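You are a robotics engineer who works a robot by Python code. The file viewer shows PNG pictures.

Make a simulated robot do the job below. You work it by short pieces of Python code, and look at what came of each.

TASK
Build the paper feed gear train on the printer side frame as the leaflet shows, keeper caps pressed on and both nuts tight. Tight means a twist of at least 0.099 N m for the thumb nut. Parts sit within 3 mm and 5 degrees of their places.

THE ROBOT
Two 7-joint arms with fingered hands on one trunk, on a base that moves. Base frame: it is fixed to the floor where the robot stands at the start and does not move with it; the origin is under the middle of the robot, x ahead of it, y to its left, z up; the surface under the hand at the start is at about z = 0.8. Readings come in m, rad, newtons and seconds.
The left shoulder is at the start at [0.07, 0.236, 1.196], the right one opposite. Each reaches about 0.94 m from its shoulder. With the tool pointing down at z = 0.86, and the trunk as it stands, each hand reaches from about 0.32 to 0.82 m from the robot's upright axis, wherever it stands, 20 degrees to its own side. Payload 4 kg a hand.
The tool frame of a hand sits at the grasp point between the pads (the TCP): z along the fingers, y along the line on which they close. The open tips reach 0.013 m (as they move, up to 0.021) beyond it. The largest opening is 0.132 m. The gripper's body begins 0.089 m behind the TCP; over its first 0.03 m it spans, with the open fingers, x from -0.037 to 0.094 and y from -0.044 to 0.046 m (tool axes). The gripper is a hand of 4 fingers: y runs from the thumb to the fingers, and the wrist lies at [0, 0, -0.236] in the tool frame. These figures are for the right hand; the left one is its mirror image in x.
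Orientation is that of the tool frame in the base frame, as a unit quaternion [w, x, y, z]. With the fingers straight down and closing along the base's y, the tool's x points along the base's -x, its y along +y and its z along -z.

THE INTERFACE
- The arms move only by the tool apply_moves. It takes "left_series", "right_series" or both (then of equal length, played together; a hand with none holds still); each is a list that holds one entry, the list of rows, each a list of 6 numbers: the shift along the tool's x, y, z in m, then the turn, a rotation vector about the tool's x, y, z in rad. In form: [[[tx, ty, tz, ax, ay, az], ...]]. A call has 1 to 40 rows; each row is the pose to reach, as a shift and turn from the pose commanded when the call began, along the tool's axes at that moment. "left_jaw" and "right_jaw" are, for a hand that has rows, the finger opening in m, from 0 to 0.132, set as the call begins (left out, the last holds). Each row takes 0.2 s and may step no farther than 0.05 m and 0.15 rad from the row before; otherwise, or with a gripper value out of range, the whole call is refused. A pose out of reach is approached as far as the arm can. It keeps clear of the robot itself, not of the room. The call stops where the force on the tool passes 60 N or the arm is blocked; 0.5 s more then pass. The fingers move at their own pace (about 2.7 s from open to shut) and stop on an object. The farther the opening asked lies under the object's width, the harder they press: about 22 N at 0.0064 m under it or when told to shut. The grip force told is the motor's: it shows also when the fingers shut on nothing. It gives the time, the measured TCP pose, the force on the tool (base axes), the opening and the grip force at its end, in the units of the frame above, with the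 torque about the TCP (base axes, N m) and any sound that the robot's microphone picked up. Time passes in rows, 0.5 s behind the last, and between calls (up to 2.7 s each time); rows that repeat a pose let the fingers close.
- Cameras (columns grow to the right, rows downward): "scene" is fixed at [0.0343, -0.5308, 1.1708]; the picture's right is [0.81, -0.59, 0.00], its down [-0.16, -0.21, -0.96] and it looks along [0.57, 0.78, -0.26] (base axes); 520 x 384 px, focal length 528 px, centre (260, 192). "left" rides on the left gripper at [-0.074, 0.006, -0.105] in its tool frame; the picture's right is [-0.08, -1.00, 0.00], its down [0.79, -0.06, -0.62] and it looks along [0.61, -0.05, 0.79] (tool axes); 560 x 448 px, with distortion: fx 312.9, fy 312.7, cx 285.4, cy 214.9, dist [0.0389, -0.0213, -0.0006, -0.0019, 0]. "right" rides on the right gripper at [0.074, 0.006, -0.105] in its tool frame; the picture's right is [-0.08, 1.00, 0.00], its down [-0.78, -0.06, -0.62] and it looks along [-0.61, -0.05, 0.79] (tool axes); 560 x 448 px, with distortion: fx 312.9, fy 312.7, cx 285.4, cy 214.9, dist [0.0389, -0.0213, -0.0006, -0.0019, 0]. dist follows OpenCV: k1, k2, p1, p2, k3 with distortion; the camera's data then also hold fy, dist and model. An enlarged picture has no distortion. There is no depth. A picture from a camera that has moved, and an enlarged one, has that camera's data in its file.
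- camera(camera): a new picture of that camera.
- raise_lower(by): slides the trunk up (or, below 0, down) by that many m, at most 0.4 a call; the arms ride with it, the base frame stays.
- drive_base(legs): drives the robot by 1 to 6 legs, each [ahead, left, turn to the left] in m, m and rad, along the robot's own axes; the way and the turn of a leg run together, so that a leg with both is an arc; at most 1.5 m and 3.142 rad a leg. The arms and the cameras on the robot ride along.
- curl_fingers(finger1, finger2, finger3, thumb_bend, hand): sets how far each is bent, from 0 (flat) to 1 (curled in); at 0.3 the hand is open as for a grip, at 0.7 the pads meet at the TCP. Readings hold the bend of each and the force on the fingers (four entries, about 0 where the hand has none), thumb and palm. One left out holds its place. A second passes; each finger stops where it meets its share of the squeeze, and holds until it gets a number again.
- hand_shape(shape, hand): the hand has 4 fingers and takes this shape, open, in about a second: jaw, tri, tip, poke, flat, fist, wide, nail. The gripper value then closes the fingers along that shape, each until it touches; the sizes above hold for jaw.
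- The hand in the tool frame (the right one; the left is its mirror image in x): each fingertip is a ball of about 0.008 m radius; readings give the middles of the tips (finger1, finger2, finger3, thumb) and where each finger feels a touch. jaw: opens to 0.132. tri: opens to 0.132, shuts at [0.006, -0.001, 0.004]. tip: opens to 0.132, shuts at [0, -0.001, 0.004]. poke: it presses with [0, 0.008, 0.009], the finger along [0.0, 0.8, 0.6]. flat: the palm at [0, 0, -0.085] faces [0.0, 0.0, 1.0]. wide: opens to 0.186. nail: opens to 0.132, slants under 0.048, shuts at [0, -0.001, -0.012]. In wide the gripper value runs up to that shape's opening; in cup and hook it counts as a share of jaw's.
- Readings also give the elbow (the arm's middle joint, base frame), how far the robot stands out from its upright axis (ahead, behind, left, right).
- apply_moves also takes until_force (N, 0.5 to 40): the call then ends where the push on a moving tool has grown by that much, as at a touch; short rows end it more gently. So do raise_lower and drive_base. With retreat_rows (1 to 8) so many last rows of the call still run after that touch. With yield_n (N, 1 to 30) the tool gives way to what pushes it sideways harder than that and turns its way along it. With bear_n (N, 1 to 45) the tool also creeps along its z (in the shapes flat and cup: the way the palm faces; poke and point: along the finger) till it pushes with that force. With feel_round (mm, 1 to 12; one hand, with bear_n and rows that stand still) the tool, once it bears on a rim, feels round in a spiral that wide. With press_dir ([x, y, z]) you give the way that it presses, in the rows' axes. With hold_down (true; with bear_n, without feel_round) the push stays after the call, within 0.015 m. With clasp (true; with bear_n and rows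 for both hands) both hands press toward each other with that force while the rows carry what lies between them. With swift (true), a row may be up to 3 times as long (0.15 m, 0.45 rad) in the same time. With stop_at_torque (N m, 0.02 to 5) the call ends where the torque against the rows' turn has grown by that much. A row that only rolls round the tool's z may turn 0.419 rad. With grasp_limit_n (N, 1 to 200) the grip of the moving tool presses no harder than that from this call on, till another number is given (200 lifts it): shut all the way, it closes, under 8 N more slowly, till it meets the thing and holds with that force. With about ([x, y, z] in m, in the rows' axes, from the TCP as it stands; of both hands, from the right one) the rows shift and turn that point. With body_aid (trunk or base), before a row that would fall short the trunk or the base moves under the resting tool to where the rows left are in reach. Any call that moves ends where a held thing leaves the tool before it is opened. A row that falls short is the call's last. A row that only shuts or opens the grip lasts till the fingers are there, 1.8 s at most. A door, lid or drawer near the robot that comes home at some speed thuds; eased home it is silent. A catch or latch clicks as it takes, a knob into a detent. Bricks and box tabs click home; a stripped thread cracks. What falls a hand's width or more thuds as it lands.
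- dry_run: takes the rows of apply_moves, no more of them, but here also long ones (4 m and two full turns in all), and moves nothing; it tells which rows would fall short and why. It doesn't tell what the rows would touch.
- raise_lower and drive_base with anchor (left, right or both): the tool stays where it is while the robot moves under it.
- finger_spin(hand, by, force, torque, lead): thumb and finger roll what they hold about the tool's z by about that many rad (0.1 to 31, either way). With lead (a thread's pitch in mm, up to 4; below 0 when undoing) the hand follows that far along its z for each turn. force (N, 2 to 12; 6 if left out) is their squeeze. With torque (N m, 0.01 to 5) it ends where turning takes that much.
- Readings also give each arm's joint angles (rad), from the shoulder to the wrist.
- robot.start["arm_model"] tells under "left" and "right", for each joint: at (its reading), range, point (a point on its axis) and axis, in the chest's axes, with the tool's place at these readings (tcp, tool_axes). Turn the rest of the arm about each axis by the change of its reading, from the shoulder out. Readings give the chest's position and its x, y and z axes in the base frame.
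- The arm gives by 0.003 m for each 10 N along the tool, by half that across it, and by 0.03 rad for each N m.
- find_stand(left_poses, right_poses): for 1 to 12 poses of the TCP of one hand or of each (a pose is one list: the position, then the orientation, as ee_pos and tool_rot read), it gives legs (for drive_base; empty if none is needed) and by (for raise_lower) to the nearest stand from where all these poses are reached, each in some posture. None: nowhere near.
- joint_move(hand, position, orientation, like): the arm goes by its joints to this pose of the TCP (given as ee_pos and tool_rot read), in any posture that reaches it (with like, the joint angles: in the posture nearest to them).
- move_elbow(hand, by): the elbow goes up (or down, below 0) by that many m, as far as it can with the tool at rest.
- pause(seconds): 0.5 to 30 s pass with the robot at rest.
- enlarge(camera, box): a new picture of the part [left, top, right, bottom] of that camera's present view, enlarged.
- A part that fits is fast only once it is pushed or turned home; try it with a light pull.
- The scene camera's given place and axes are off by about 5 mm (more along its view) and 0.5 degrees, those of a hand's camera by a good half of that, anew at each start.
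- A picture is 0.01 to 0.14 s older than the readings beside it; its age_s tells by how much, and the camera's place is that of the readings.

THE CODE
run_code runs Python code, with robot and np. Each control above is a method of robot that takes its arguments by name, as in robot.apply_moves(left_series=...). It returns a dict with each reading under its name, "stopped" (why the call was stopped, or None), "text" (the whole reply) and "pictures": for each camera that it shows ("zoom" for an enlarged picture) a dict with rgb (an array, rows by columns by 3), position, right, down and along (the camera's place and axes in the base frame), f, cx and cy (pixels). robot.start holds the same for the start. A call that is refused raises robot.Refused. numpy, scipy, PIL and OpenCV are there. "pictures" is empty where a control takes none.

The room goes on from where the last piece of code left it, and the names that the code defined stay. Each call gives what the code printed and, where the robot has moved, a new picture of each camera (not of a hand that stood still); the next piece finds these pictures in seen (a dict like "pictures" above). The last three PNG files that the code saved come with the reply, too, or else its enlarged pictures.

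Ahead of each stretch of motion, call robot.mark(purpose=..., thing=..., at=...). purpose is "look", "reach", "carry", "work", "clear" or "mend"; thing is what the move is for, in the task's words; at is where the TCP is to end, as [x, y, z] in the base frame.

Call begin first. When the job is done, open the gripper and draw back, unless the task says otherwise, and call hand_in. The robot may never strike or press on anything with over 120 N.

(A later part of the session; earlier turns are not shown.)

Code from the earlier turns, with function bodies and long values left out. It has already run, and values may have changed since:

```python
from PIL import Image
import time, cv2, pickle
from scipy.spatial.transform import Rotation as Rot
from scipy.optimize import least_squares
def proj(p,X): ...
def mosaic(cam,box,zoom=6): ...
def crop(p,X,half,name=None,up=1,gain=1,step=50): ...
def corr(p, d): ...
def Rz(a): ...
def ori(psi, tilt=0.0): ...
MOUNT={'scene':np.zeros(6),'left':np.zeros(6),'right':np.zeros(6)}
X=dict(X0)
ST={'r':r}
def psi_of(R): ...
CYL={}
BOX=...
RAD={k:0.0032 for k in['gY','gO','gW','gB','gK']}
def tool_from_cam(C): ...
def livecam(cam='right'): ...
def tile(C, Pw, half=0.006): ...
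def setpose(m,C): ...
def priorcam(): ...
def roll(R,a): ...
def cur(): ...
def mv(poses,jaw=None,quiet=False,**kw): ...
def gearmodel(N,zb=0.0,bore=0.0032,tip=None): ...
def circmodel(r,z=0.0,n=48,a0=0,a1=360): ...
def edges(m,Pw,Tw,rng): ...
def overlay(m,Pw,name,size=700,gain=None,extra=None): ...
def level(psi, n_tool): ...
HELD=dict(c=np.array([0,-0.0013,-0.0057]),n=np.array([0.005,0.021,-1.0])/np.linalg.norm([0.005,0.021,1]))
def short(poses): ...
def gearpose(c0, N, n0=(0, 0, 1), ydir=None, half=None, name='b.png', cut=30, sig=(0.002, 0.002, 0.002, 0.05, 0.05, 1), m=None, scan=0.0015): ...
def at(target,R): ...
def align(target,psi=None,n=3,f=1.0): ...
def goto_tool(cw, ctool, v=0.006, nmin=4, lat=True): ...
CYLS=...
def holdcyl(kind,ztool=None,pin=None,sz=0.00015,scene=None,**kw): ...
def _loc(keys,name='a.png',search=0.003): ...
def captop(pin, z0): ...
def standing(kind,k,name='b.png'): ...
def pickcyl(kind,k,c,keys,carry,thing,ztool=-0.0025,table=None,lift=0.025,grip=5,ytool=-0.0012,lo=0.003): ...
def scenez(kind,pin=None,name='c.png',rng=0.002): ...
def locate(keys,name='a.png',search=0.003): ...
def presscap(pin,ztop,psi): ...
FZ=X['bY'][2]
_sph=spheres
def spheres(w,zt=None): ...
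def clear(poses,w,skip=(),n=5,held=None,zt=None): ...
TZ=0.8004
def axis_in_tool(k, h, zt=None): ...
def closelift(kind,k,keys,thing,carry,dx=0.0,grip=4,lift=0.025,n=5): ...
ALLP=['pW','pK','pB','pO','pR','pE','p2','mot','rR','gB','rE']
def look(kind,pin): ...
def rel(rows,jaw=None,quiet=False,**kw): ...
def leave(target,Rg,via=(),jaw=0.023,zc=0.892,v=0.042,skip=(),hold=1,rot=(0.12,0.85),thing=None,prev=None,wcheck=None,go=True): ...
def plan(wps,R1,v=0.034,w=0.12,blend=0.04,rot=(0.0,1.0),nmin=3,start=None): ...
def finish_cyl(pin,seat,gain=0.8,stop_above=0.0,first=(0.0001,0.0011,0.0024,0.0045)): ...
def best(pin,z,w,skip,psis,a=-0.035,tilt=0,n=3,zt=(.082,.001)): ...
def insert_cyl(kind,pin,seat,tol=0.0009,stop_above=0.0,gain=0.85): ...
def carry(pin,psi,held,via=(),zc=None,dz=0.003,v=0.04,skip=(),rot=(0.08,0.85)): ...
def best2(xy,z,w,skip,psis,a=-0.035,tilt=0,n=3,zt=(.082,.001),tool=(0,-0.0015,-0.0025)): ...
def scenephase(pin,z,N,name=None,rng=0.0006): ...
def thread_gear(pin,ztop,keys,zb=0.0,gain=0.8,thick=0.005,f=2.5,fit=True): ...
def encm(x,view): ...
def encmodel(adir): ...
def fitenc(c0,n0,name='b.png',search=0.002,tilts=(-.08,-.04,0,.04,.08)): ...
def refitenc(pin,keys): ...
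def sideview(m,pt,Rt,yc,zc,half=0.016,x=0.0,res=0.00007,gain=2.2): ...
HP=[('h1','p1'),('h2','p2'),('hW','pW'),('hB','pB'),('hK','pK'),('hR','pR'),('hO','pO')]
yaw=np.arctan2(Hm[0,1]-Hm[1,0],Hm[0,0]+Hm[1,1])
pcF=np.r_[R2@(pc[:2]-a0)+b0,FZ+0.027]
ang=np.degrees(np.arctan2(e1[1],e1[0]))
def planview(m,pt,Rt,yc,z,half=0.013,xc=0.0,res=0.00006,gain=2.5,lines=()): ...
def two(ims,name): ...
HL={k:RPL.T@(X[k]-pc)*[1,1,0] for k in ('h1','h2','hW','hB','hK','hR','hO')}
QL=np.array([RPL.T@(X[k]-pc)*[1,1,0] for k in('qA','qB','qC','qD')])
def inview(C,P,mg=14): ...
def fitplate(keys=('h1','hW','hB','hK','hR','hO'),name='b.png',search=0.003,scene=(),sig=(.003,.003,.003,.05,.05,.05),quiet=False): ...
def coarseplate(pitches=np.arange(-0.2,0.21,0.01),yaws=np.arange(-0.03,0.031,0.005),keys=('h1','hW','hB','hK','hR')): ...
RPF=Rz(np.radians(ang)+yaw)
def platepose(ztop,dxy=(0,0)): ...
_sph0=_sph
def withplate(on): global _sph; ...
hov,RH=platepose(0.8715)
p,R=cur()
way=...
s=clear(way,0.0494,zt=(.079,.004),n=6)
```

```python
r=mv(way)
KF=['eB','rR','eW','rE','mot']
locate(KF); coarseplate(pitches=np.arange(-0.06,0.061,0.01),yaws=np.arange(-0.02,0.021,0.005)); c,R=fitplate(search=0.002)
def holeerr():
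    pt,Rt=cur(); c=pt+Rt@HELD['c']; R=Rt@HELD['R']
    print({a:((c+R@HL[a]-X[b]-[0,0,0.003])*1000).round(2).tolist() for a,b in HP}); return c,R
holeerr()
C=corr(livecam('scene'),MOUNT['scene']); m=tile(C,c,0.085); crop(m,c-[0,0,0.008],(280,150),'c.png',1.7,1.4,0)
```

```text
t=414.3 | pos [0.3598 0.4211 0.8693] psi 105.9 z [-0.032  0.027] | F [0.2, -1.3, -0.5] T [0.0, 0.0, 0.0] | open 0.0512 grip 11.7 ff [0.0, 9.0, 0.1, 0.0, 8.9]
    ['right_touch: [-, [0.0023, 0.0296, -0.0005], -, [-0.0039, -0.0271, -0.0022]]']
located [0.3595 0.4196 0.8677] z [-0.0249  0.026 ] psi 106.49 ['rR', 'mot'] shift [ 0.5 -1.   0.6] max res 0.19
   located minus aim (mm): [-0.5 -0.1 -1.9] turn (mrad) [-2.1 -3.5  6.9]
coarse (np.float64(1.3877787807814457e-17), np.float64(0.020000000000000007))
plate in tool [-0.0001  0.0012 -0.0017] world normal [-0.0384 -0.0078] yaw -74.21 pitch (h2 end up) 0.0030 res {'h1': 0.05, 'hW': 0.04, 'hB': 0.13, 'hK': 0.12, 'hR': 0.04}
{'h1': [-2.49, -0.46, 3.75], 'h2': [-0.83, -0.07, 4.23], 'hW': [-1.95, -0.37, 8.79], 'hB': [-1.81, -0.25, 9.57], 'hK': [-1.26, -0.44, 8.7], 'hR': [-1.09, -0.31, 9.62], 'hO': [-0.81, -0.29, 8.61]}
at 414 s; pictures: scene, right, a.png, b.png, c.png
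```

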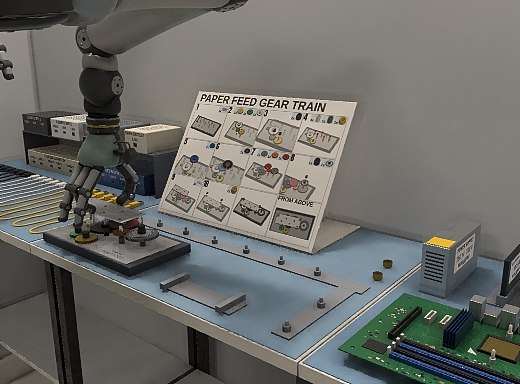

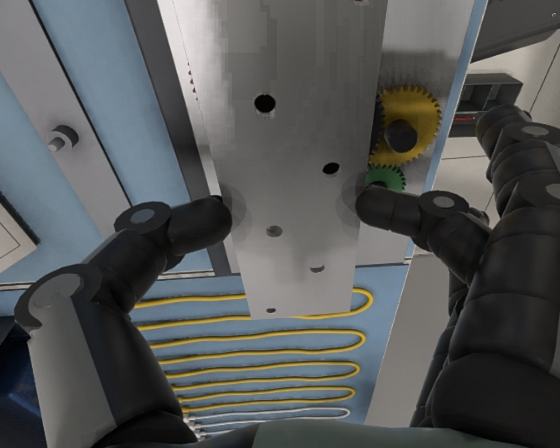

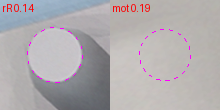

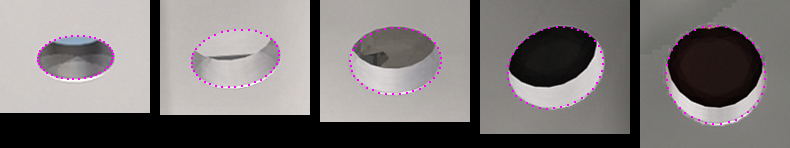

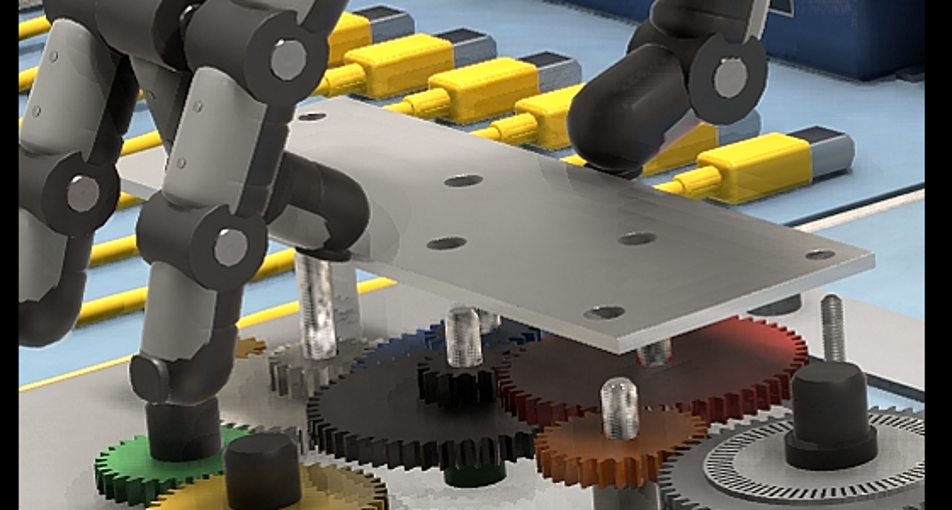

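```python
def edgepts(i,t0,t1,n,z=0.0):
    a,b=QL[i],QL[(i+1)%4]; d=(b-a)/np.linalg.norm(b-a); return np.array([a+(b-a)*t+[0,0,z] for t in np.linspace(t0,t1,n)]),np.tile(d,(n,1))
def jointplate(scene_holes=('h1','h2','hB','hK','hR','hO'),marks=('rR',),yellow=True,rngs=(9,6,4,3,2),show=True):
    Ch=priorcam(); Cs=corr(livecam('scene'),MOUNT['scene']); pt,Rt=tool_from_cam(Ch); c0=pt+Rt@HELD['c']; R0=Rt@HELD['R']
    IT=[]   # (camera, tile, points, tangents, on plate, weight)
    for k in ('h1','hW','hB','hK','hR'):
        P,T=circmodel(RAD[k],0,24); m=tile(Ch,c0+R0@HL[k],0.008)
        if m is not None: IT.append(['h',m,HL[k]+P,T,True,1.0])
    for i,t0,t1 in ((3,0.25,0.42),(3,0.72,0.95),(1,0.05,0.28),(1,0.58,0.75),(0,0.1,0.9)):
        P,T=edgepts(i,t0,t1,14); m=tile(Ch,c0+R0@P[7],0.024)
        if m is not None and i!=0: IT.append(['h',m,P,T,True,0.7])
    for k in marks:
        P,T=circmodel(RAD[k],0,30); m=tile(Ch,X[k],0.007)
        if m is not None: IT.append(['h',m,X[k]+P,T,False,1.0])
    if yellow:
        cy=np.array([*X['pY'][:2],FZ+0.005]); m=tile(Ch,cy,0.025); cg,Rg_,ph,e=gearpose(cy,40,m=m,name=None,sig=(.002,.002,1e-5,1e-4,1e-4,1))
        P,T,n=gearmodel(40); P,T=P[:n]@Rz(ph).T,T[:n]@Rz(ph).T; k=(P[:,:2]@np.array([np.cos(3.7),np.sin(3.7)]))>0.004
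        IT.append(['h',m,cy+P[k][::2],T[k][::2],False,0.5])
    for k in scene_holes:
        P,T=circmodel(RAD[k],0,24); IT.append(['s',tile(Cs,c0+R0@HL[k],0.01),HL[k]+P,T,True,1.0])
    for i,t0,t1,z in ((2,0.1,0.9,-0.003),(1,0.62,0.97,-0.003),(3,0.03,0.3,0),(3,0.65,0.97,0)):
        P,T=edgepts(i,t0,t1,14,z); IT.append(['s',tile(Cs,c0+R0@P[7],0.032),P,T,True,0.7])
    def state(d):
        Cq=corr(Ch,d[6:]); return c0+d[:3],Rot.from_rotvec(d[3:6]).as_matrix()@R0,Cq
    def world(it,c,R): return (c+it[2]@R.T,it[3]@R.T) if it[4] else (it[2],it[3])
    d=np.zeros(12)
    for rg in rngs:
        c,R,Cq=state(d); O=[]
        for it in IT:
            if 'g' not in it[1]: edges(it[1],*world(it,c,R),2)
            m=setpose(it[1],Cq) if it[0]=='h' else it[1]; uv,nn,s,gm,_=edges(m,*world(it,c,R),rg); O.append((uv+nn*s[:,None],nn,np.clip(gm/0.5,0,1)))
        def f(d):
            c,R,Cq=state(d); out=[]
            for it,(q,nn,w) in zip(IT,O):
                m=setpose(it[1],Cq) if it[0]=='h' else it[1]; out.append(((proj(m,world(it,c,R)[0])-q)*nn).sum(1)*w*it[5])
            return np.concatenate(out+[d[:6]/np.array([.004]*3+[.05]*3),d[6:9]/0.0005,d[9:]/0.0015])
        s=least_squares(f,d,x_scale=[1e-3]*3+[.01]*3+[1e-3]*6,loss='cauchy'); d=s.x
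    c,R,Cq=state(d); pt,Rt=tool_from_cam(Cq); ST['C']=Cq; ST['est']=(pt,Rt); HELD.update(c=Rt.T@(c-pt),R=Rt.T@R,n=Rt.T@R[:,2])
    if show:
        for cam,name in (('h','b.png'),('s','d.png')):
            two([overlay(setpose(it[1],Cq) if cam=='h' else it[1],world(it,c,R)[0],None,130) for it in IT if it[0]==cam][:11],name)
    print('camera shift',(d[6:]*1000).round(1),'tcp',pt,'plate in tool',HELD['c'],'normal',R[:2,2].round(4),'yaw err %.2f deg'%np.degrees(np.arctan2(R[1,0],R[0,0])-np.arctan2(RPF[1,0],RPF[0,0])),'res %.2f'%np.median(abs(s.fun[:-12])))
    return holeerr()
c,R=jointplate()
c,R=jointplate(rngs=(5,4,3,2))
```

```text
camera shift [ 0.3  0.5 -0.3 -1.4 -0.1  3.1] tcp [0.3594 0.4202 0.8688] plate in tool [-0.      0.0012 -0.0019] normal [-0.0254 -0.0066] yaw err 0.23 deg res 0.38
{'h1': [-2.07, 0.08, 5.01], 'h2': [-1.37, 0.18, 5.05], 'hW': [-1.8, 0.29, 10.31], 'hB': [-1.79, 0.23, 10.77], 'hK': [-1.48, 0.15, 10.15], 'hR': [-1.43, 0.08, 10.7], 'hO': [-1.4, 0.24, 9.99]}
camera shift [ 0.1  0.   0.  -0.3  0.4 -0.6] tcp [0.3595 0.4203 0.8687] plate in tool [-0.      0.0012 -0.0019] normal [-0.0265 -0.0066] yaw err 0.21 deg res 0.36
{'h1': [-1.94, 0.2, 4.94], 'h2': [-1.28, 0.28, 5.01], 'hW': [-1.68, 0.41, 10.21], 'hB': [-1.68, 0.35, 10.7], 'hK': [-1.37, 0.27, 10.06], 'hR': [-1.33, 0.2, 10.65], 'hO': [-1.31, 0.36, 9.91]}
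at 414 s; pictures: b.png, d.png
```

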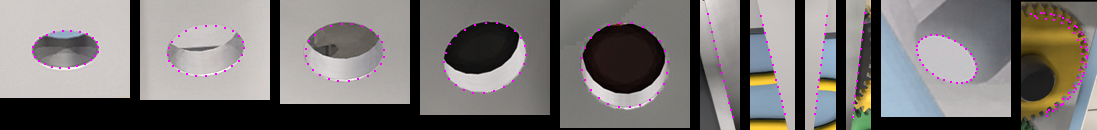

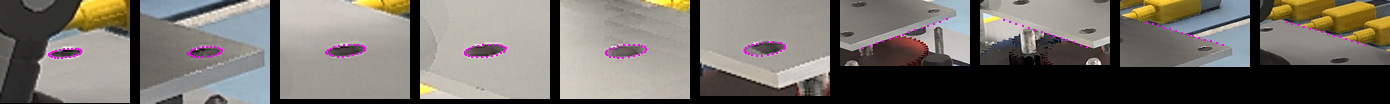

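```python
def platemove(dz,gain=0.85,yawgain=0.0,fr=(0.25,0.75,1.0)):
    pt,Rt=cur(); c=pt+Rt@HELD['c']; R=Rt@HELD['R']; e=np.mean([(c+R@HL[a]-X[b])[:2] for a,b in HP],0)
    ye=np.arctan2(R[1,0],R[0,0])-np.arctan2(RPF[1,0],RPF[0,0]); out=[]
    for s in fr:
        Q_=Rz(-ye*yawgain*s); out.append((c+Q_@(pt-c)+np.r_[-e*gain*min(1,s*1.3),-dz*s],Q_@Rt))
    return out
r=mv(platemove(0.0036,gain=0.85,yawgain=0.7),until_force=3)
c,R=jointplate(rngs=(7,5,4,3,2))
C=corr(livecam('scene'),MOUNT['scene']); m=tile(C,c,0.085); crop(m,c-[0,0,0.008],(280,150),'c.png',1.7,1.4,0)
```

```text
t=415.2 | pos [0.36   0.4198 0.865 ] psi 105.9 z [-0.032  0.027] | F [-0.2, 0.2, 0.2] T [0.0, 0.03, 0.0] | open 0.0512 grip 12.2 ff [0.0, 9.0, 0.0, 0.1, 8.8]
    ['right_touch: [-, [0.0033, 0.0307, -0.0002], -, [-0.0037, -0.0275, -0.0018]]']
camera shift [-0.2  0.1 -0.2 -0.8  0.2  0.2] tcp [0.3613 0.4203 0.865 ] plate in tool [-0.      0.0012 -0.0019] normal [-0.025  -0.0059] yaw err 0.05 deg res 0.39
{'h1': [0.07, 0.24, 1.15], 'h2': [0.33, 0.2, 1.26], 'hW': [0.22, 0.5, 6.48], 'hB': [0.17, 0.36, 6.95], 'hK': [0.38, 0.33, 6.35], 'hR': [0.36, 0.18, 6.91], 'hO': [0.29, 0.39, 6.22]}
at 415 s; pictures: scene, right, b.png, d.png, c.png
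```

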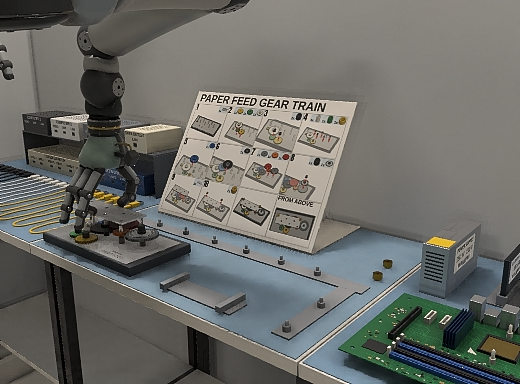

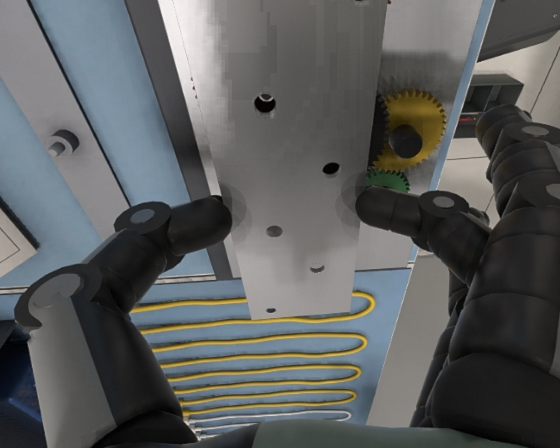

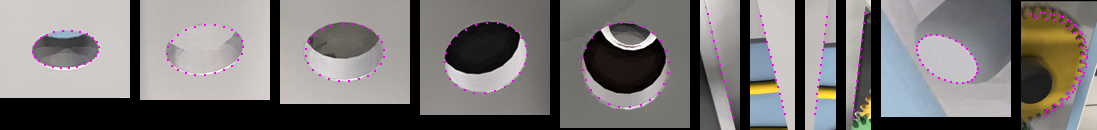

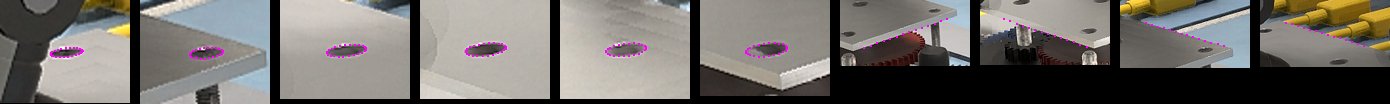

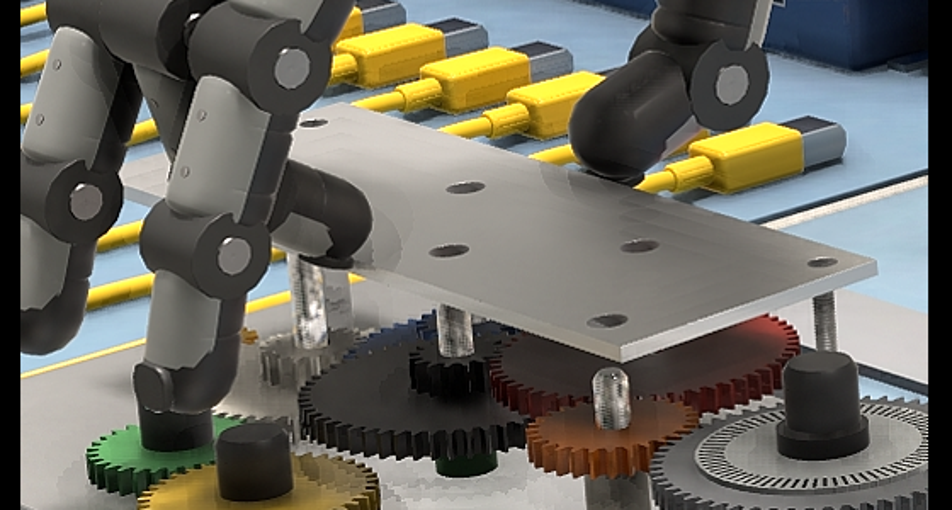

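```python
withplate(False)
p,R=cur(); d=np.array([-0.0001,-0.0002,0]); zs=(0.0008,0.002,0.0035,0.005,0.0063,0.0075,0.009,0.011,0.013,0.0145,0.0155)
way=[(p+d-[0,0,z],R) for z in zs]
print(clear(way,0.051,zt=(.079,.004),n=5))
r=mv(way,until_force=3.0)
c,R=jointplate(rngs=(9,7,5,4,3,2),scene_holes=('h2','hB','hK','hR','hO'))
print('underside above the post shoulders at h1, h2: ',[round(float(((c+R@HL[k])[2]-0.003-FZ-0.024)*1000),1) for k in('h1','h2')])
C=corr(livecam('scene'),MOUNT['scene']); m=tile(C,c,0.085); crop(m,c-[0,0,0.004],(280,140),'c.png',1.7,1.4,0)
```

```text
black -6.3(finger@10), blue 1.0(thumb@10), blackS 4.2(finger@8), yellow 5.8(finger@10), capY 6.0(finger@10)
t=418.1 | pos [0.3607 0.4216 0.8503] psi 105.9 z [-0.032  0.027] | F [0.2, -1.0, -0.6] T [0.02, -0.04, 0.0] | open 0.0508 grip 12.9 ff [0.0, 8.6, 0.0, 0.0, 8.1]
    ['right_touch: [-, [0.0025, 0.0298, 0.0005], -, [-0.0036, -0.0277, -0.0021]]', "stopped in row 11 (right hand): the force on the tool changed by as much as was asked; the commanded pose now lies on the row's line, as far along as the tool got"]
camera shift [-0.3  0.3  0.3 -0.   0.4  2.4] tcp [0.3614 0.4213 0.8497] plate in tool [ 0.0001  0.001  -0.0019] normal [-0.0163 -0.0038] yaw err 0.02 deg res 0.46
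{'h1': [0.47, 1.15, -14.22], 'h2': [0.65, 1.08, -14.19], 'hW': [0.6, 1.41, -8.67], 'hB': [0.53, 1.27, -8.37], 'hK': [0.72, 1.24, -8.76], 'hR': [0.7, 1.07, -8.41], 'hO': [0.59, 1.3, -8.84]}
underside above the post shoulders at h1, h2:  [0.3, 0.5]
at 418 s; pictures: scene, right, b.png, d.png, c.png
```

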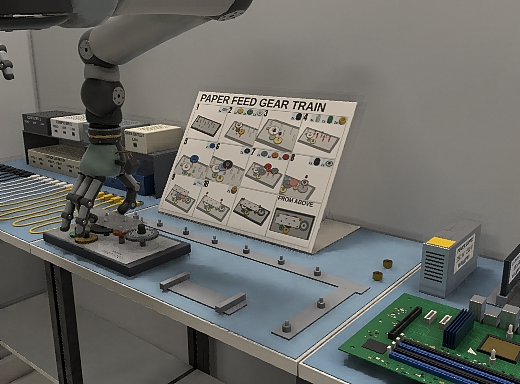

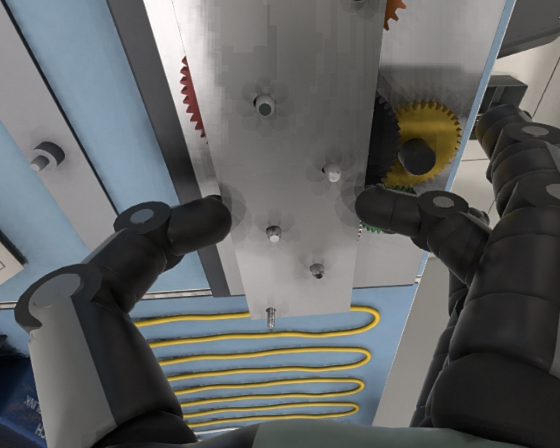

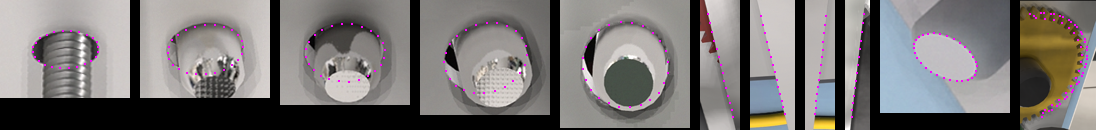

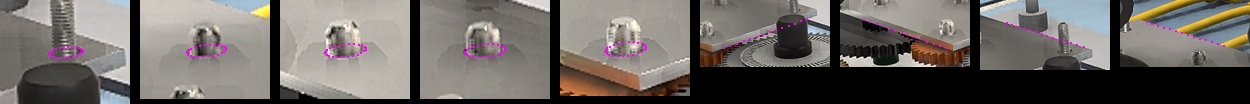

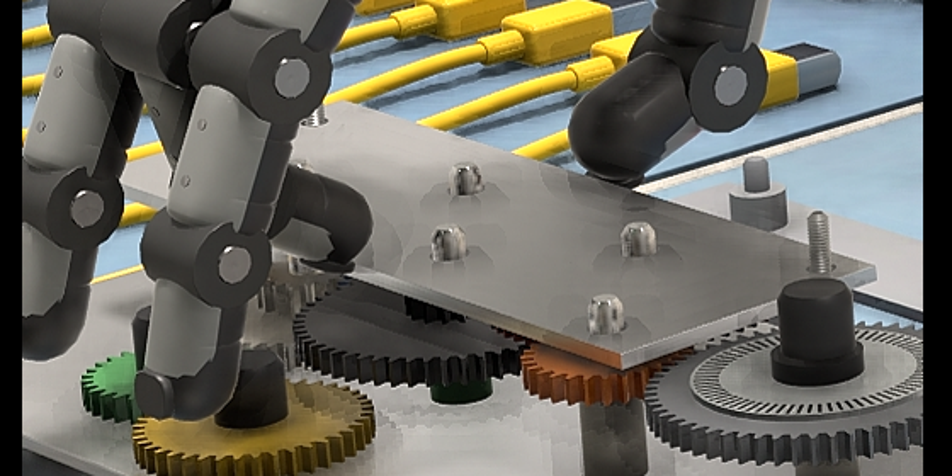

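```python
BOX['plate']=[pcF[:2].copy(),RPF[:2,0].copy(),RPF[:2,1].copy(),0.0828,0.02835,FZ+0.027]
print('n1'); best2(X['n1'],TZ,0.026,['n1'],list(range(10,130,10)),zt=(.09,-.002),a=-0.025,n=3)
print('n2'); best2(X['n2'],TZ,0.026,['n2'],list(range(10,130,10)),zt=(.09,-.002),a=-0.025,n=3)
print('p2'); best2(X['p2'],FZ+0.0285,0.022,['stud2','post2','plate'],list(range(40,150,10)),zt=(.079,.004),a=-0.0,n=3)
print('p1'); best2(X['p1'],FZ+0.0285,0.022,['stud1','post1','plate'],list(range(20,150,15)),zt=(.079,.004),a=-0.0,n=3)
```

```text
n1
  10: psu 4.5(thumb@0), strip1 12.4(spare@0), pegr1 16.9(spare@0)
  20: strip1 -2.4(spare@0), pegr1 2.1(spare@0), psu 3.6(thumb@0)
  30: strip1 -9.1(spare@0), pegr1 -8.9(spare@0), psu 5.3(thumb@0)
  40: strip1 -9.1(spare@0), pegr1 -0.3(spare@0), psu 8.4(thumb@0)
  50: strip1 -4.2(spare@0), pegr1 -0.6(spare@0), strip2 12.9(spare@0)
  60: strip1 -9.1(spare@0), pegr1 -8.9(spare@0), strip2 2.3(spare@0)
  70: strip1 -9.1(spare@0), strip2 -8.7(spare@0), pegr1 2.4(spare@0)
  80: strip2 -9.1(spare@0), strip1 -2.5(spare@0), n2 13.0(thumb@0)
  90: strip2 -5.0(spare@0), strip1 1.1(spare@0), n2 6.4(thumb@0)
  100: strip2 -9.1(spare@0), n2 0.9(thumb@0), psu 2.5(cam@0)
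  110: strip2 -9.1(spare@0), n2 -2.4(thumb@0), psu -0.9(cam@0)
  120: strip2 -3.0(spare@0), n2 -2.2(thumb@0), psu -0.9(cam@0)
n2
  10: psu 13.9(thumb@0), stand 19.4(spare@0), leaflet 24.3(spare@0)
  20: psu 14.0(thumb@0), stand 18.9(spare@0), leaflet 20.7(spare@0)
  30: psu 15.7(thumb@0), stand 18.3(spare@0), leaflet 27.2(spare@0)
  40: psu 18.8(thumb@0), stand 20.8(spare@0), leaflet 21.5(spare@0)
  50: strip1 9.5(spare@0), pegr1 14.9(spare@0), psu 20.2(cam@0)
  60: strip1 1.1(spare@0), psu 10.0(cam@0), pegr1 13.1(spare@0)
  70: strip1 -2.2(spare@0), psu 3.7(cam@0), n1 20.4(spare@0)
  80: strip1 -6.3(spare@0), psu 0.4(cam@0), pegr1 12.3(spare@0)
  90: strip1 -7.7(spare@0), psu -0.8(cam@0), n1 8.1(spare@0)
  100: strip1 -5.2(spare@0), psu -0.9(cam@0), n1 3.7(finger@0)
  110: strip1 -6.6(spare@0), psu -0.9(cam@0), n1 0.7(finger@0)
  120: strip1 -7.6(spare@0), psu -0.9(cam@0), n1 0.9(finger@0)
p2
  40: pinB -3.0(spare@0), blueS -3.0(spare@0), black -3.0(spare@0)
  50: black -3.0(spare@0), blueS 1.2(spare@0), pinR 2.3(finger@0)
  60: pinK -6.0(spare@0), blackS -4.6(spare@0), black -3.0(spare@0)
  70: black -3.0(spare@0), pinK -2.8(spare@0), blackS -0.6(spare@0)
  80: black -3.0(spare@0), red 4.0(finger@0), capY 5.8(spare@0)
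  90: pinO 3.5(finger@0), black 3.7(spare@0), red 4.2(finger@0)
  100: pinO 3.0(finger@0), red 5.2(finger@0), grey 5.8(finger@0)
  110: grey 4.5(finger@0), pinO 4.8(finger@0), orange 6.7(finger@0)
  120: grey 2.7(spare@0), enc 5.2(finger@0), orange 7.9(finger@0)
  130: grey 0.8(spare@0), enc 3.7(finger@0), capE 4.5(finger@0)
  140: capE -0.6(finger@0), grey 0.5(spare@0), enc 3.0(finger@0)
p1
  20: pinB 12.9(thumb@0), pinW 16.8(thumb@0), blueS 19.8(thumb@0)
  35: pinB 19.2(thumb@0), blue 21.5(thumb@0), blueS 23.3(thumb@0)
  50: mot 23.1(finger@0), framebase 23.3(spare@0), blue 24.3(thumb@0)
  65: framebase 16.1(spare@0), frame 16.8(spare@0), mot 21.2(finger@0)
  80: frame 14.1(spare@0), framebase 16.1(spare@0), mot 20.2(finger@0)
  95: frame 14.1(spare@0), framebase 16.1(spare@0), mot 20.1(finger@0)
  110: capG 8.1(spare@0), green 9.9(spare@0), pinG 13.2(spare@0)
  125: capG -1.9(spare@0), pinG 2.6(spare@0), green 9.1(spare@0)
  140: black -2.4(spare@0), pinW 5.3(finger@0), capG 8.7(spare@0)
at 418 s; pictures: none, as the robot has not moved
```

```python
p,R=cur(); n2=X['n2']; Rn2=roll(ori(47),-0.02); tn=np.array([n2[0],n2[1],TZ+0.03])
mid=np.array([p[0]+0.02,p[1]-0.035,0.89])
way=[(p+[0,0,0.0003],R)]+plan([np.r_[p[:2],0.882],mid],roll(ori(103),-0.02),v=0.03,w=0.1,rot=(0.45,1.0),blend=0.02)
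robot.mark(purpose='clear',thing='plate',at=list(map(float,mid)))
r=mv(way,jaw=0.057,grasp_limit_n=200)
way=plan([np.array([0.45,0.25,0.892]),np.array([0.54,0.075,0.888]),np.array([0.65,0.015,0.88]),np.array([n2[0]-0.006,n2[1]-0.001,0.868]),tn],Rn2,v=0.042,w=0.13,rot=(0.0,0.8),blend=0.05)
print(len(way),clear(way,0.027,zt=None),short(way))
C=corr(livecam('scene'),MOUNT['scene']); m=tile(C,pcF,0.095); crop(m,pcF-[0,0,0.006],(300,140),'c.png',1.6,1.4,0)
```

```text
t=420.2 | pos [0.382  0.3847 0.8904] psi 103.3 z [-0.017 -0.005] | F [0.6, 1.3, -0.2] T [0.0, 0.04, -0.02] | open 0.0573 grip 0.0 ff [0.1, 0.0, 0.0, 0.1, 0.0]
18 psu 20.5(thumb@17), leaflet 22.0(spare@17), n2 22.5(finger@17), pegr1 28.3(spare@17), capE 29.6(finger@3) every row is in reach
at 420 s; pictures: scene, right, c.png
```

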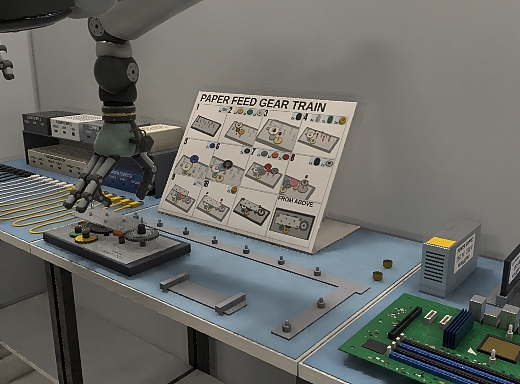

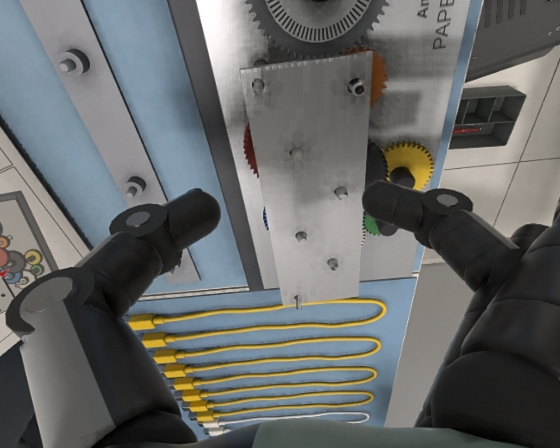

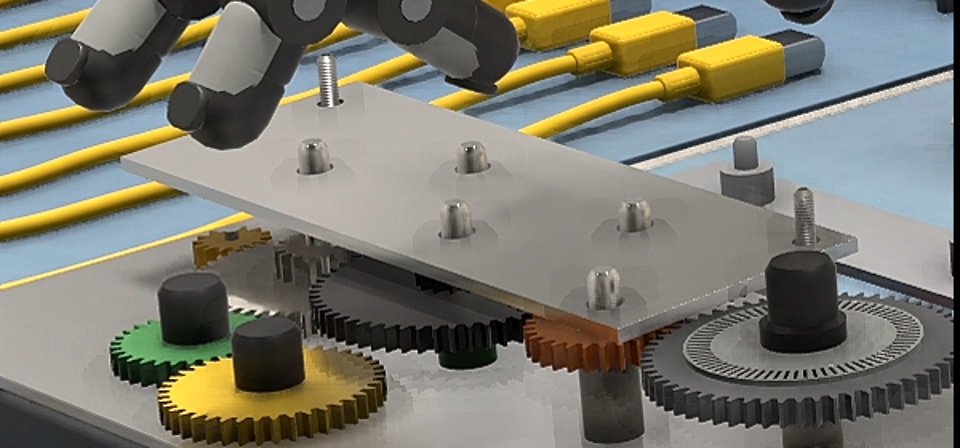

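```python
locate(['pW','pK','pB','pR','pO','p2','p1','eB','rR'])
# thread pitch: brightness along the stud in the side view
C=corr(livecam('scene'),MOUNT['scene']); m=tile(C,X['p2']-[0,0,0.006],0.008)
vd=(C['position']-X['p2'])*[1,1,0]; vd/=np.linalg.norm(vd); zs=np.arange(0.853,0.8615,0.00005); prof=0
for a in (-0.4,-0.2,0,0.2,0.4):
    P=np.c_[np.tile((X['p2']+0.002*(Rz(a)@vd))[:2],(len(zs),1)),zs]; uv=proj(m,P).astype(np.float32)-0.5
    prof=prof+cv2.remap(np.ascontiguousarray(m['rgb']),uv[None,:,0],uv[None,:,1],cv2.INTER_CUBIC)[0].mean(1)
prof=prof-cv2.blur(prof[None],(31,1))[0]; ps=np.arange(0.5,1.6,0.01); print('pitch',ps[np.argmax([abs((prof*np.exp(2j*np.pi*zs*1000/q)).sum()) for q in ps])])
crop(m,X['p2']-[0,0,0.006],(30,45),'d.png',5,1.3,0)
way=plan([np.array([0.45,0.25,0.892]),np.array([0.54,0.075,0.888]),np.array([0.65,0.015,0.88]),np.array([n2[0]-0.006,n2[1]-0.001,0.868]),tn],Rn2,v=0.042,w=0.13,rot=(0.0,0.8),blend=0.05)
robot.mark(purpose='reach',thing='thumb nut',at=[float(n2[0]),float(n2[1]),0.799])
r=mv(way,jaw=0.026,grasp_limit_n=200)
locate(['n2','n1','r1']); cn=standing('nut','n2')
```

```text
located [0.3817 0.385  0.8903] z [-0.016  -0.0045] psi 103.37 ['pW', 'pK', 'pB', 'pR', 'pO', 'p2', 'p1', 'eB', 'rR'] shift [ 0.1 -0.1 -0.1] max res 0.14
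   located minus aim (mm): [ 0.3 -1.3  0.3] turn (mrad) [ 0.1 -3.4  6.5]
pitch 0.7000000000000002
t=424.8 | pos [0.7036 0.0203 0.8299] psi 46.8 z [-0.016  0.013] | F [-0.2, 0.7, -0.2] T [-0.02, 0.01, -0.03] | open 0.0261 grip 0.1 ff [0.0, 0.1, 0.0, 0.0, 0.0]
located [0.7027 0.0194 0.8308] z [-0.017   0.0129] psi 46.85 ['n2', 'n1'] shift [-0.3 -0.  -1.5] max res 0.09
   located minus aim (mm): [-0.9 -1.8  0.4] turn (mrad) [-0.8  2.5 -2.5]
n2 at [0.7034 0.0211 0.8126] moved [-0.2 -0.2  0.3] res 0.48
at 425 s; pictures: scene, right, d.png, a.png, b.png
```

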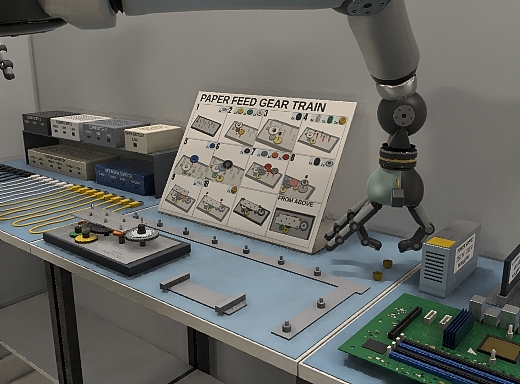

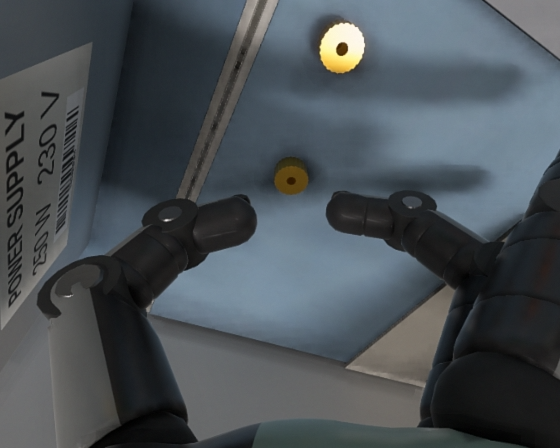

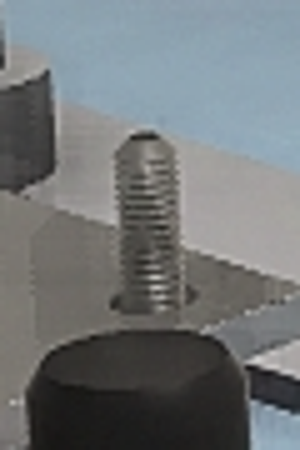

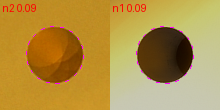

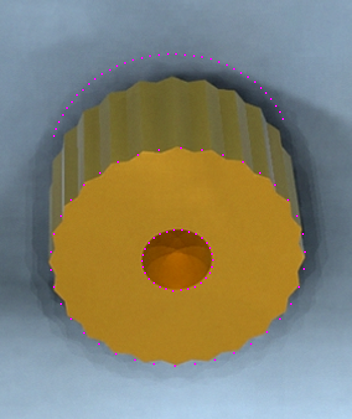

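```python
C=corr(livecam('scene'),MOUNT['scene'])
ims=[]
for k in ('n1','n2'):
    m=tile(C,X[k]-[0,0,0.006],0.014); ims.append(sideview(m,np.array([*X[k][:2],TZ]),ori(np.degrees(np.arctan2(*(X[k]-C['position'])[1::-1]))),0.0,-0.007,half=0.013,gain=1.5))
two(ims,'c.png')
m=mosaic('scene',[190,185,300,250]); Image.fromarray(m['rgb']).resize((m['rgb'].shape[1]*3//2,m['rgb'].shape[0]*3//2),Image.BICUBIC).save('d.png')
```

```text
at 425 s; pictures: c.png, d.png
```

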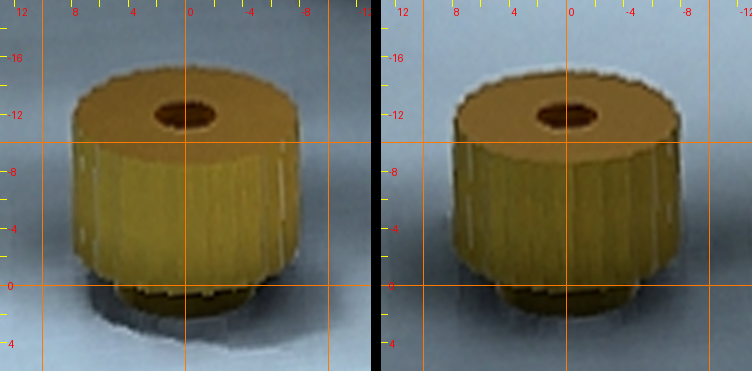

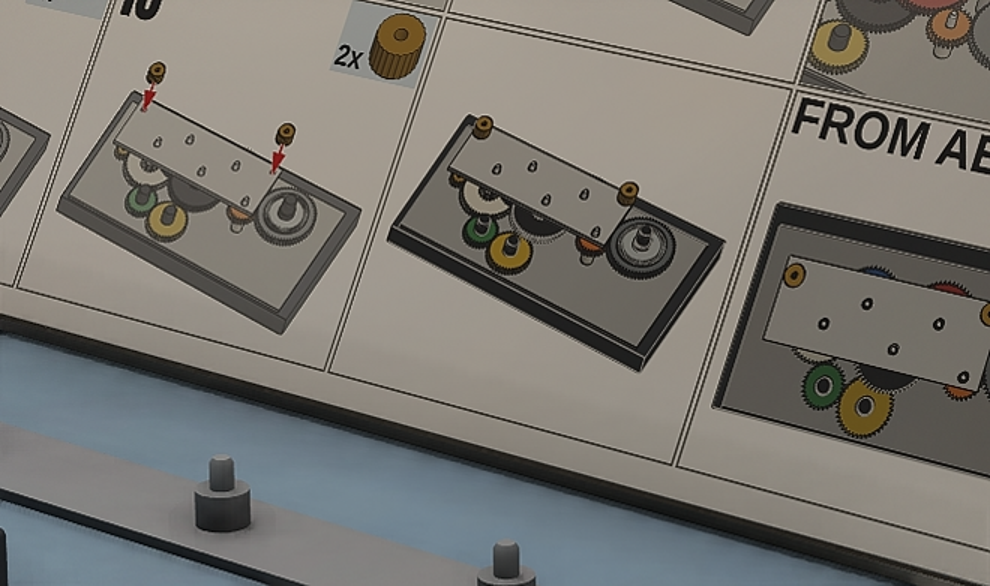

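```python
CYLS['nut'].update(Hs=0.009,r=0.0078,rt=0.0078)
def cylmodel(kind,adir,hidden=35):
    K=CYLS[kind]; parts=[circmodel(K['rt'],0,20,adir-90+hidden,adir+90-hidden),circmodel(K['rt'],0,20,adir+90+hidden,adir+270-hidden),circmodel(K['r'],-K.get('Hs',K['H']),36,adir-70,adir+70)]
    if K['rb']: parts.append(circmodel(K['rb'],0,30))
    return np.vstack([a for a,b in parts]),np.vstack([b for a,b in parts])
def picknut(k,keys,stud):
    c=standing('nut',k,None)
    r=mv(goto_tool([c[0],c[1],TZ+0.0092],[0,-0.0013,-0.011],v=0.006),until_force=2.5)
    pt,Rt=locate(keys); c=standing('nut',k,None); d=Rt.T@(np.array([c[0],c[1],TZ+0.0092])-pt); print('axis in tool',d)
    if abs(d[0])>0.0016 or abs(d[2]+0.011)>0.0018: print('NOT closing'); return False
    zt=Rt.T@(c-pt); dd=Rt@np.array([d[0]*0.8,0,(d[2]+0.011)*0.6])
    r=mv([(pt+dd,Rt)]*3,jaw=0.0,grasp_limit_n=5)
    if not 0.006<r['right_opening']<0.018: print('NOT lifting'); return False
    robot.mark(purpose='carry',thing='thumb nut',at=[float(X[stud][0]),float(X[stud][1]),0.86])
    p,R=pt+dd,Rt; ST['est']=(p,R); r=mv([(p+[0,0,z*0.028],R) for z in (0.08,0.28,0.56,0.84,1)])
    ks=[x for x in keys if x!=k]; locate(ks); HELD.update(top=zt,n=Rt.T@[0,0,1.]); holdcyl('nut',sz=0.0004,search=0.003,scene='c.png'); CYL.pop(k,None); return True
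ok=picknut('n2',['n2','n1','r1'],'p2'); print(ok)
```

```text
n2 at [0.7034 0.0211 0.8126] moved [-0.2 -0.2  0.3] res 0.54
t=427.0 | pos [0.7015 0.0225 0.7987] psi 46.8 z [-0.016  0.013] | F [-0.6, -0.5, -0.4] T [0.0, 0.0, 0.0] | open 0.0261 grip 0.0 ff [0.1, 0.0, 0.1, 0.1, 0.0]
located [0.701  0.0228 0.7993] z [-0.0165  0.0136] psi 46.85 ['n2', 'n1'] shift [ 0.8  0.4 -0.4] max res 0.03
   located minus aim (mm): [-1.3  0.7  0.7] turn (mrad) [ 0.8 -0.6 -0. ]
n2 at [0.7034 0.0211 0.8126] moved [-0.2 -0.2  0.3] res 0.51
axis in tool [-0.0004 -0.0027 -0.0103]
t=428.9 | pos [0.7024 0.0231 0.7989] psi 46.9 z [-0.021  0.017] | F [-1.2, -0.2, 2.7] T [0.16, 0.2, 0.04] | open 0.0107 grip 5.4 ff [1.5, 3.9, 1.5, 0.0, 4.0]
    ['right_mean force: [-0.53, 0.52, 2.26]', 'right_touch: [[0.0224, 0.0942, 0.002], [-0.0006, 0.0067, -0.0106], [-0.0231, 0.0941, 0.0021], [-0.001, -0.0093, -0.0117]]']
t=430.2 | pos [0.7026 0.0226 0.827 ] psi 46.8 z [-0.014  0.013] | F [-0.2, 0.6, -0.5] T [-0.01, -0.02, 0.03] | open 0.0107 grip 4.7 ff [0.0, 4.2, 0.0, 0.0, 4.0]
    ['right_touch: [-, [-0.0003, 0.006, -0.0115], -, [0.0005, -0.0085, -0.0126]]']
located [0.7009 0.0223 0.8261] z [-0.016   0.0127] psi 46.81 ['n1'] shift [ 0.3 -1.1 -0.5] max res 0.03
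   located minus aim (mm): [-0.3 -0.7 -0.9] turn (mrad) [-0.9 -0.4 -0.7]
held top [-0.0001 -0.0014 -0.0145] mouth [-0.0001 -0.0021 -0.0025] n [-0.0034  0.0558] world n [-0.0223  0.028 ] res 0.51 
True
at 430 s; pictures: scene, right, a.png, b.png, c.png
```

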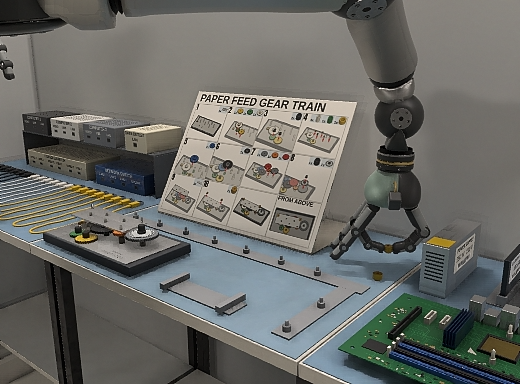

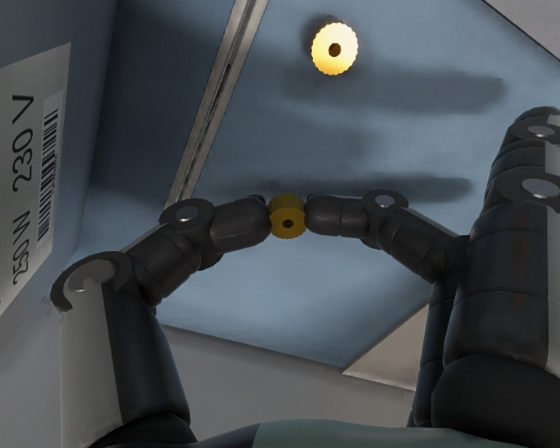

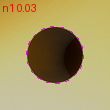

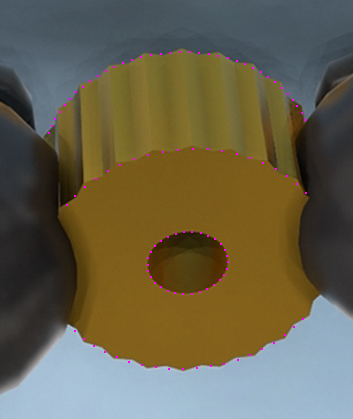

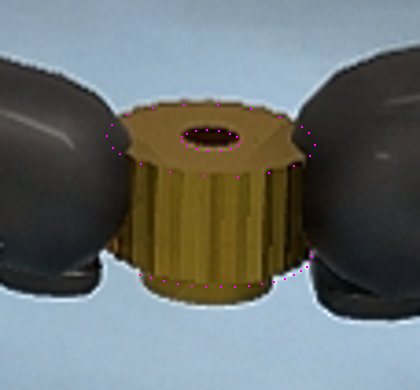

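```python
ALLP[:]=['pW','pK','pB','pO','pR','p1','eB','rR','rE']
def carry2(stud,psi,via,zc=0.888,dz=0.003):
    Rp=level(psi,HELD['n']); hov=at(X[stud]+[0,0,dz],Rp); p,R=cur(); u=lambda a:a/np.linalg.norm(a)
    d0=u(np.array(via[0])-p[:2]); d1=u(hov[:2]-np.array(via[-1]))
    way=plan([np.r_[p[:2]+d0*0.012,0.87]]+[np.array([x,y,zc]) for x,y in via]+[np.r_[hov[:2]-d1*0.008,zc],hov],Rp,v=0.04,w=0.13,rot=(0.15,0.88),blend=0.05)
    s=short(way); print(len(way),clear(way,0.011,held=(0.008,-0.0025),zt=(.079,0.004),skip=['stud'+stud[1]]),s); return way if s.startswith('every') else None
way=carry2('p2',107,[(0.63,0.02),(0.53,0.085),(0.44,0.27)])
```

```text
18 plate 13.8(thumb@17), post2 17.3(held@17), grey 18.7(finger@17), red 19.1(finger@17), pinO 19.1(finger@17) every row is in reach
at 430 s; pictures: scene
```

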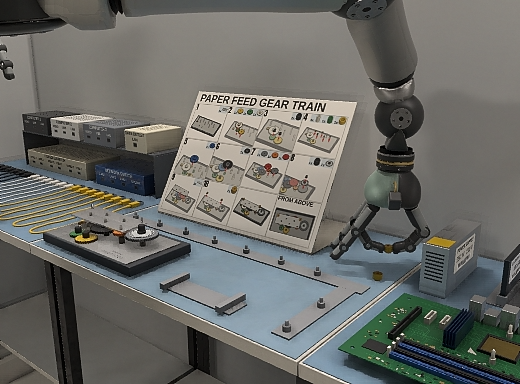

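```python
r=mv(way); look('nut','p2')
```

```text
t=434.9 | pos [0.3987 0.3536 0.8633] psi 106.9 z [-0.052 -0.009] | F [-0.6, -0.4, 0.0] T [-0.01, 0.01, 0.05] | open 0.0096 grip 4.7 ff [0.0, 4.4, 0.1, 0.0, 4.4]
    ['right_touch: [-, [-0.0001, 0.0056, -0.0107], -, [0.0003, -0.0092, -0.0118]]']
located [0.3986 0.3521 0.8645] z [-0.0517 -0.0093] psi 106.90 ['pW', 'pK', 'pB', 'pR', 'p1', 'eB'] shift [ 0.4  0.5 -0.4] max res 0.15
   located minus aim (mm): [0.5 0.9 0.6] turn (mrad) [ 3.6 -2.8 -2. ]
held top [-0.    -0.002 -0.014] mouth [-0.     -0.0019 -0.002 ] n [-0.0025 -0.0083] world n [0.0588 0.0141] res 0.49 ('mouth - pin', array([0.31, 0.78, 3.16]))
along the ray 0.6 mm top [ 0.0004 -0.002  -0.0145] ('mouth - pin', array([0.42, 0.41, 3.62]))
at 435 s; pictures: scene, right, a.png, b.png, c.png
```

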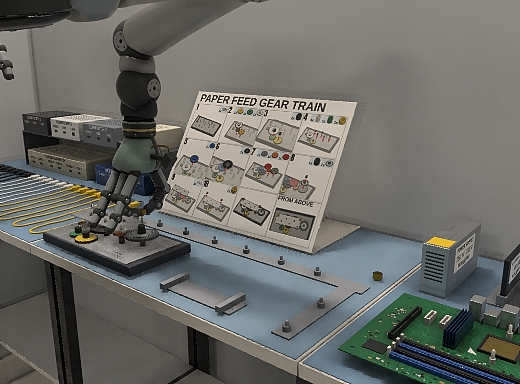

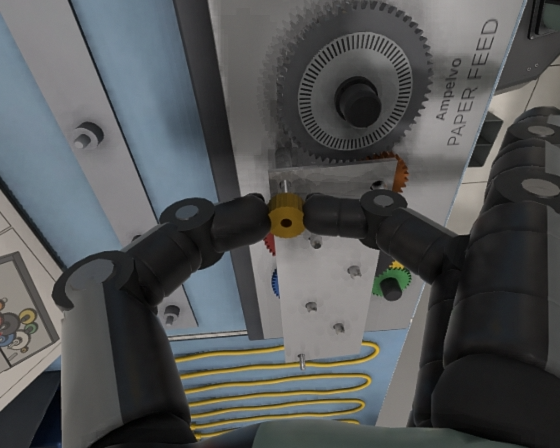

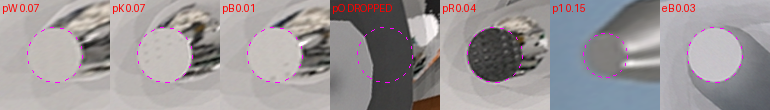

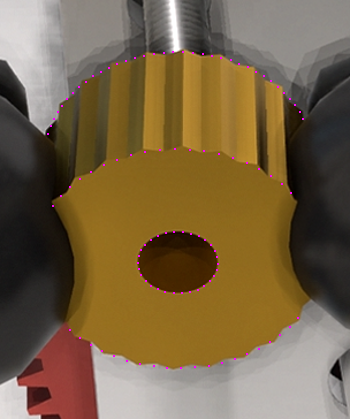

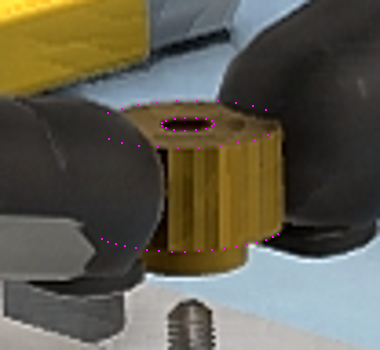

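```python
ALLP[:]=['pW','pK','pB','pR','p1','eB','rR']
r=mv(align(X['p2']+[0,0,0.0013],n=3,f=0.95)); look('nut','p2')
```

```text
t=435.7 | pos [0.3994 0.3525 0.8629] psi 106.8 z [0.002 0.003] | F [0.3, 0.5, 0.3] T [-0.04, 0.01, 0.02] | open 0.0096 grip 4.8 ff [0.0, 4.4, 0.1, 0.0, 4.4]
    ['right_touch: [-, [0.0002, 0.0051, -0.0111], -, [-0.0003, -0.0093, -0.0113]]']
located [0.399  0.3522 0.862 ] z [0.0015 0.0026] psi 106.81 ['pW', 'pK', 'pB', 'pR', 'p1', 'eB'] shift [ 0.6  0.1 -0.2] max res 0.12
   located minus aim (mm): [ 0.6  0.5 -0.1] turn (mrad) [-1.5  2.8 -1.4]
held top [-0.0001 -0.002  -0.0139] mouth [-0.0001 -0.0019 -0.0019] n [-0.0008 -0.0143] world n [0.012  0.0023] res 0.51 ('mouth - pin', array([0.5 , 0.9 , 0.67]))
along the ray 0.8 mm top [ 0.0004 -0.002  -0.0146] ('mouth - pin', array([0.61, 0.4 , 1.28]))
at 436 s; pictures: scene, right, a.png, b.png, c.png
```

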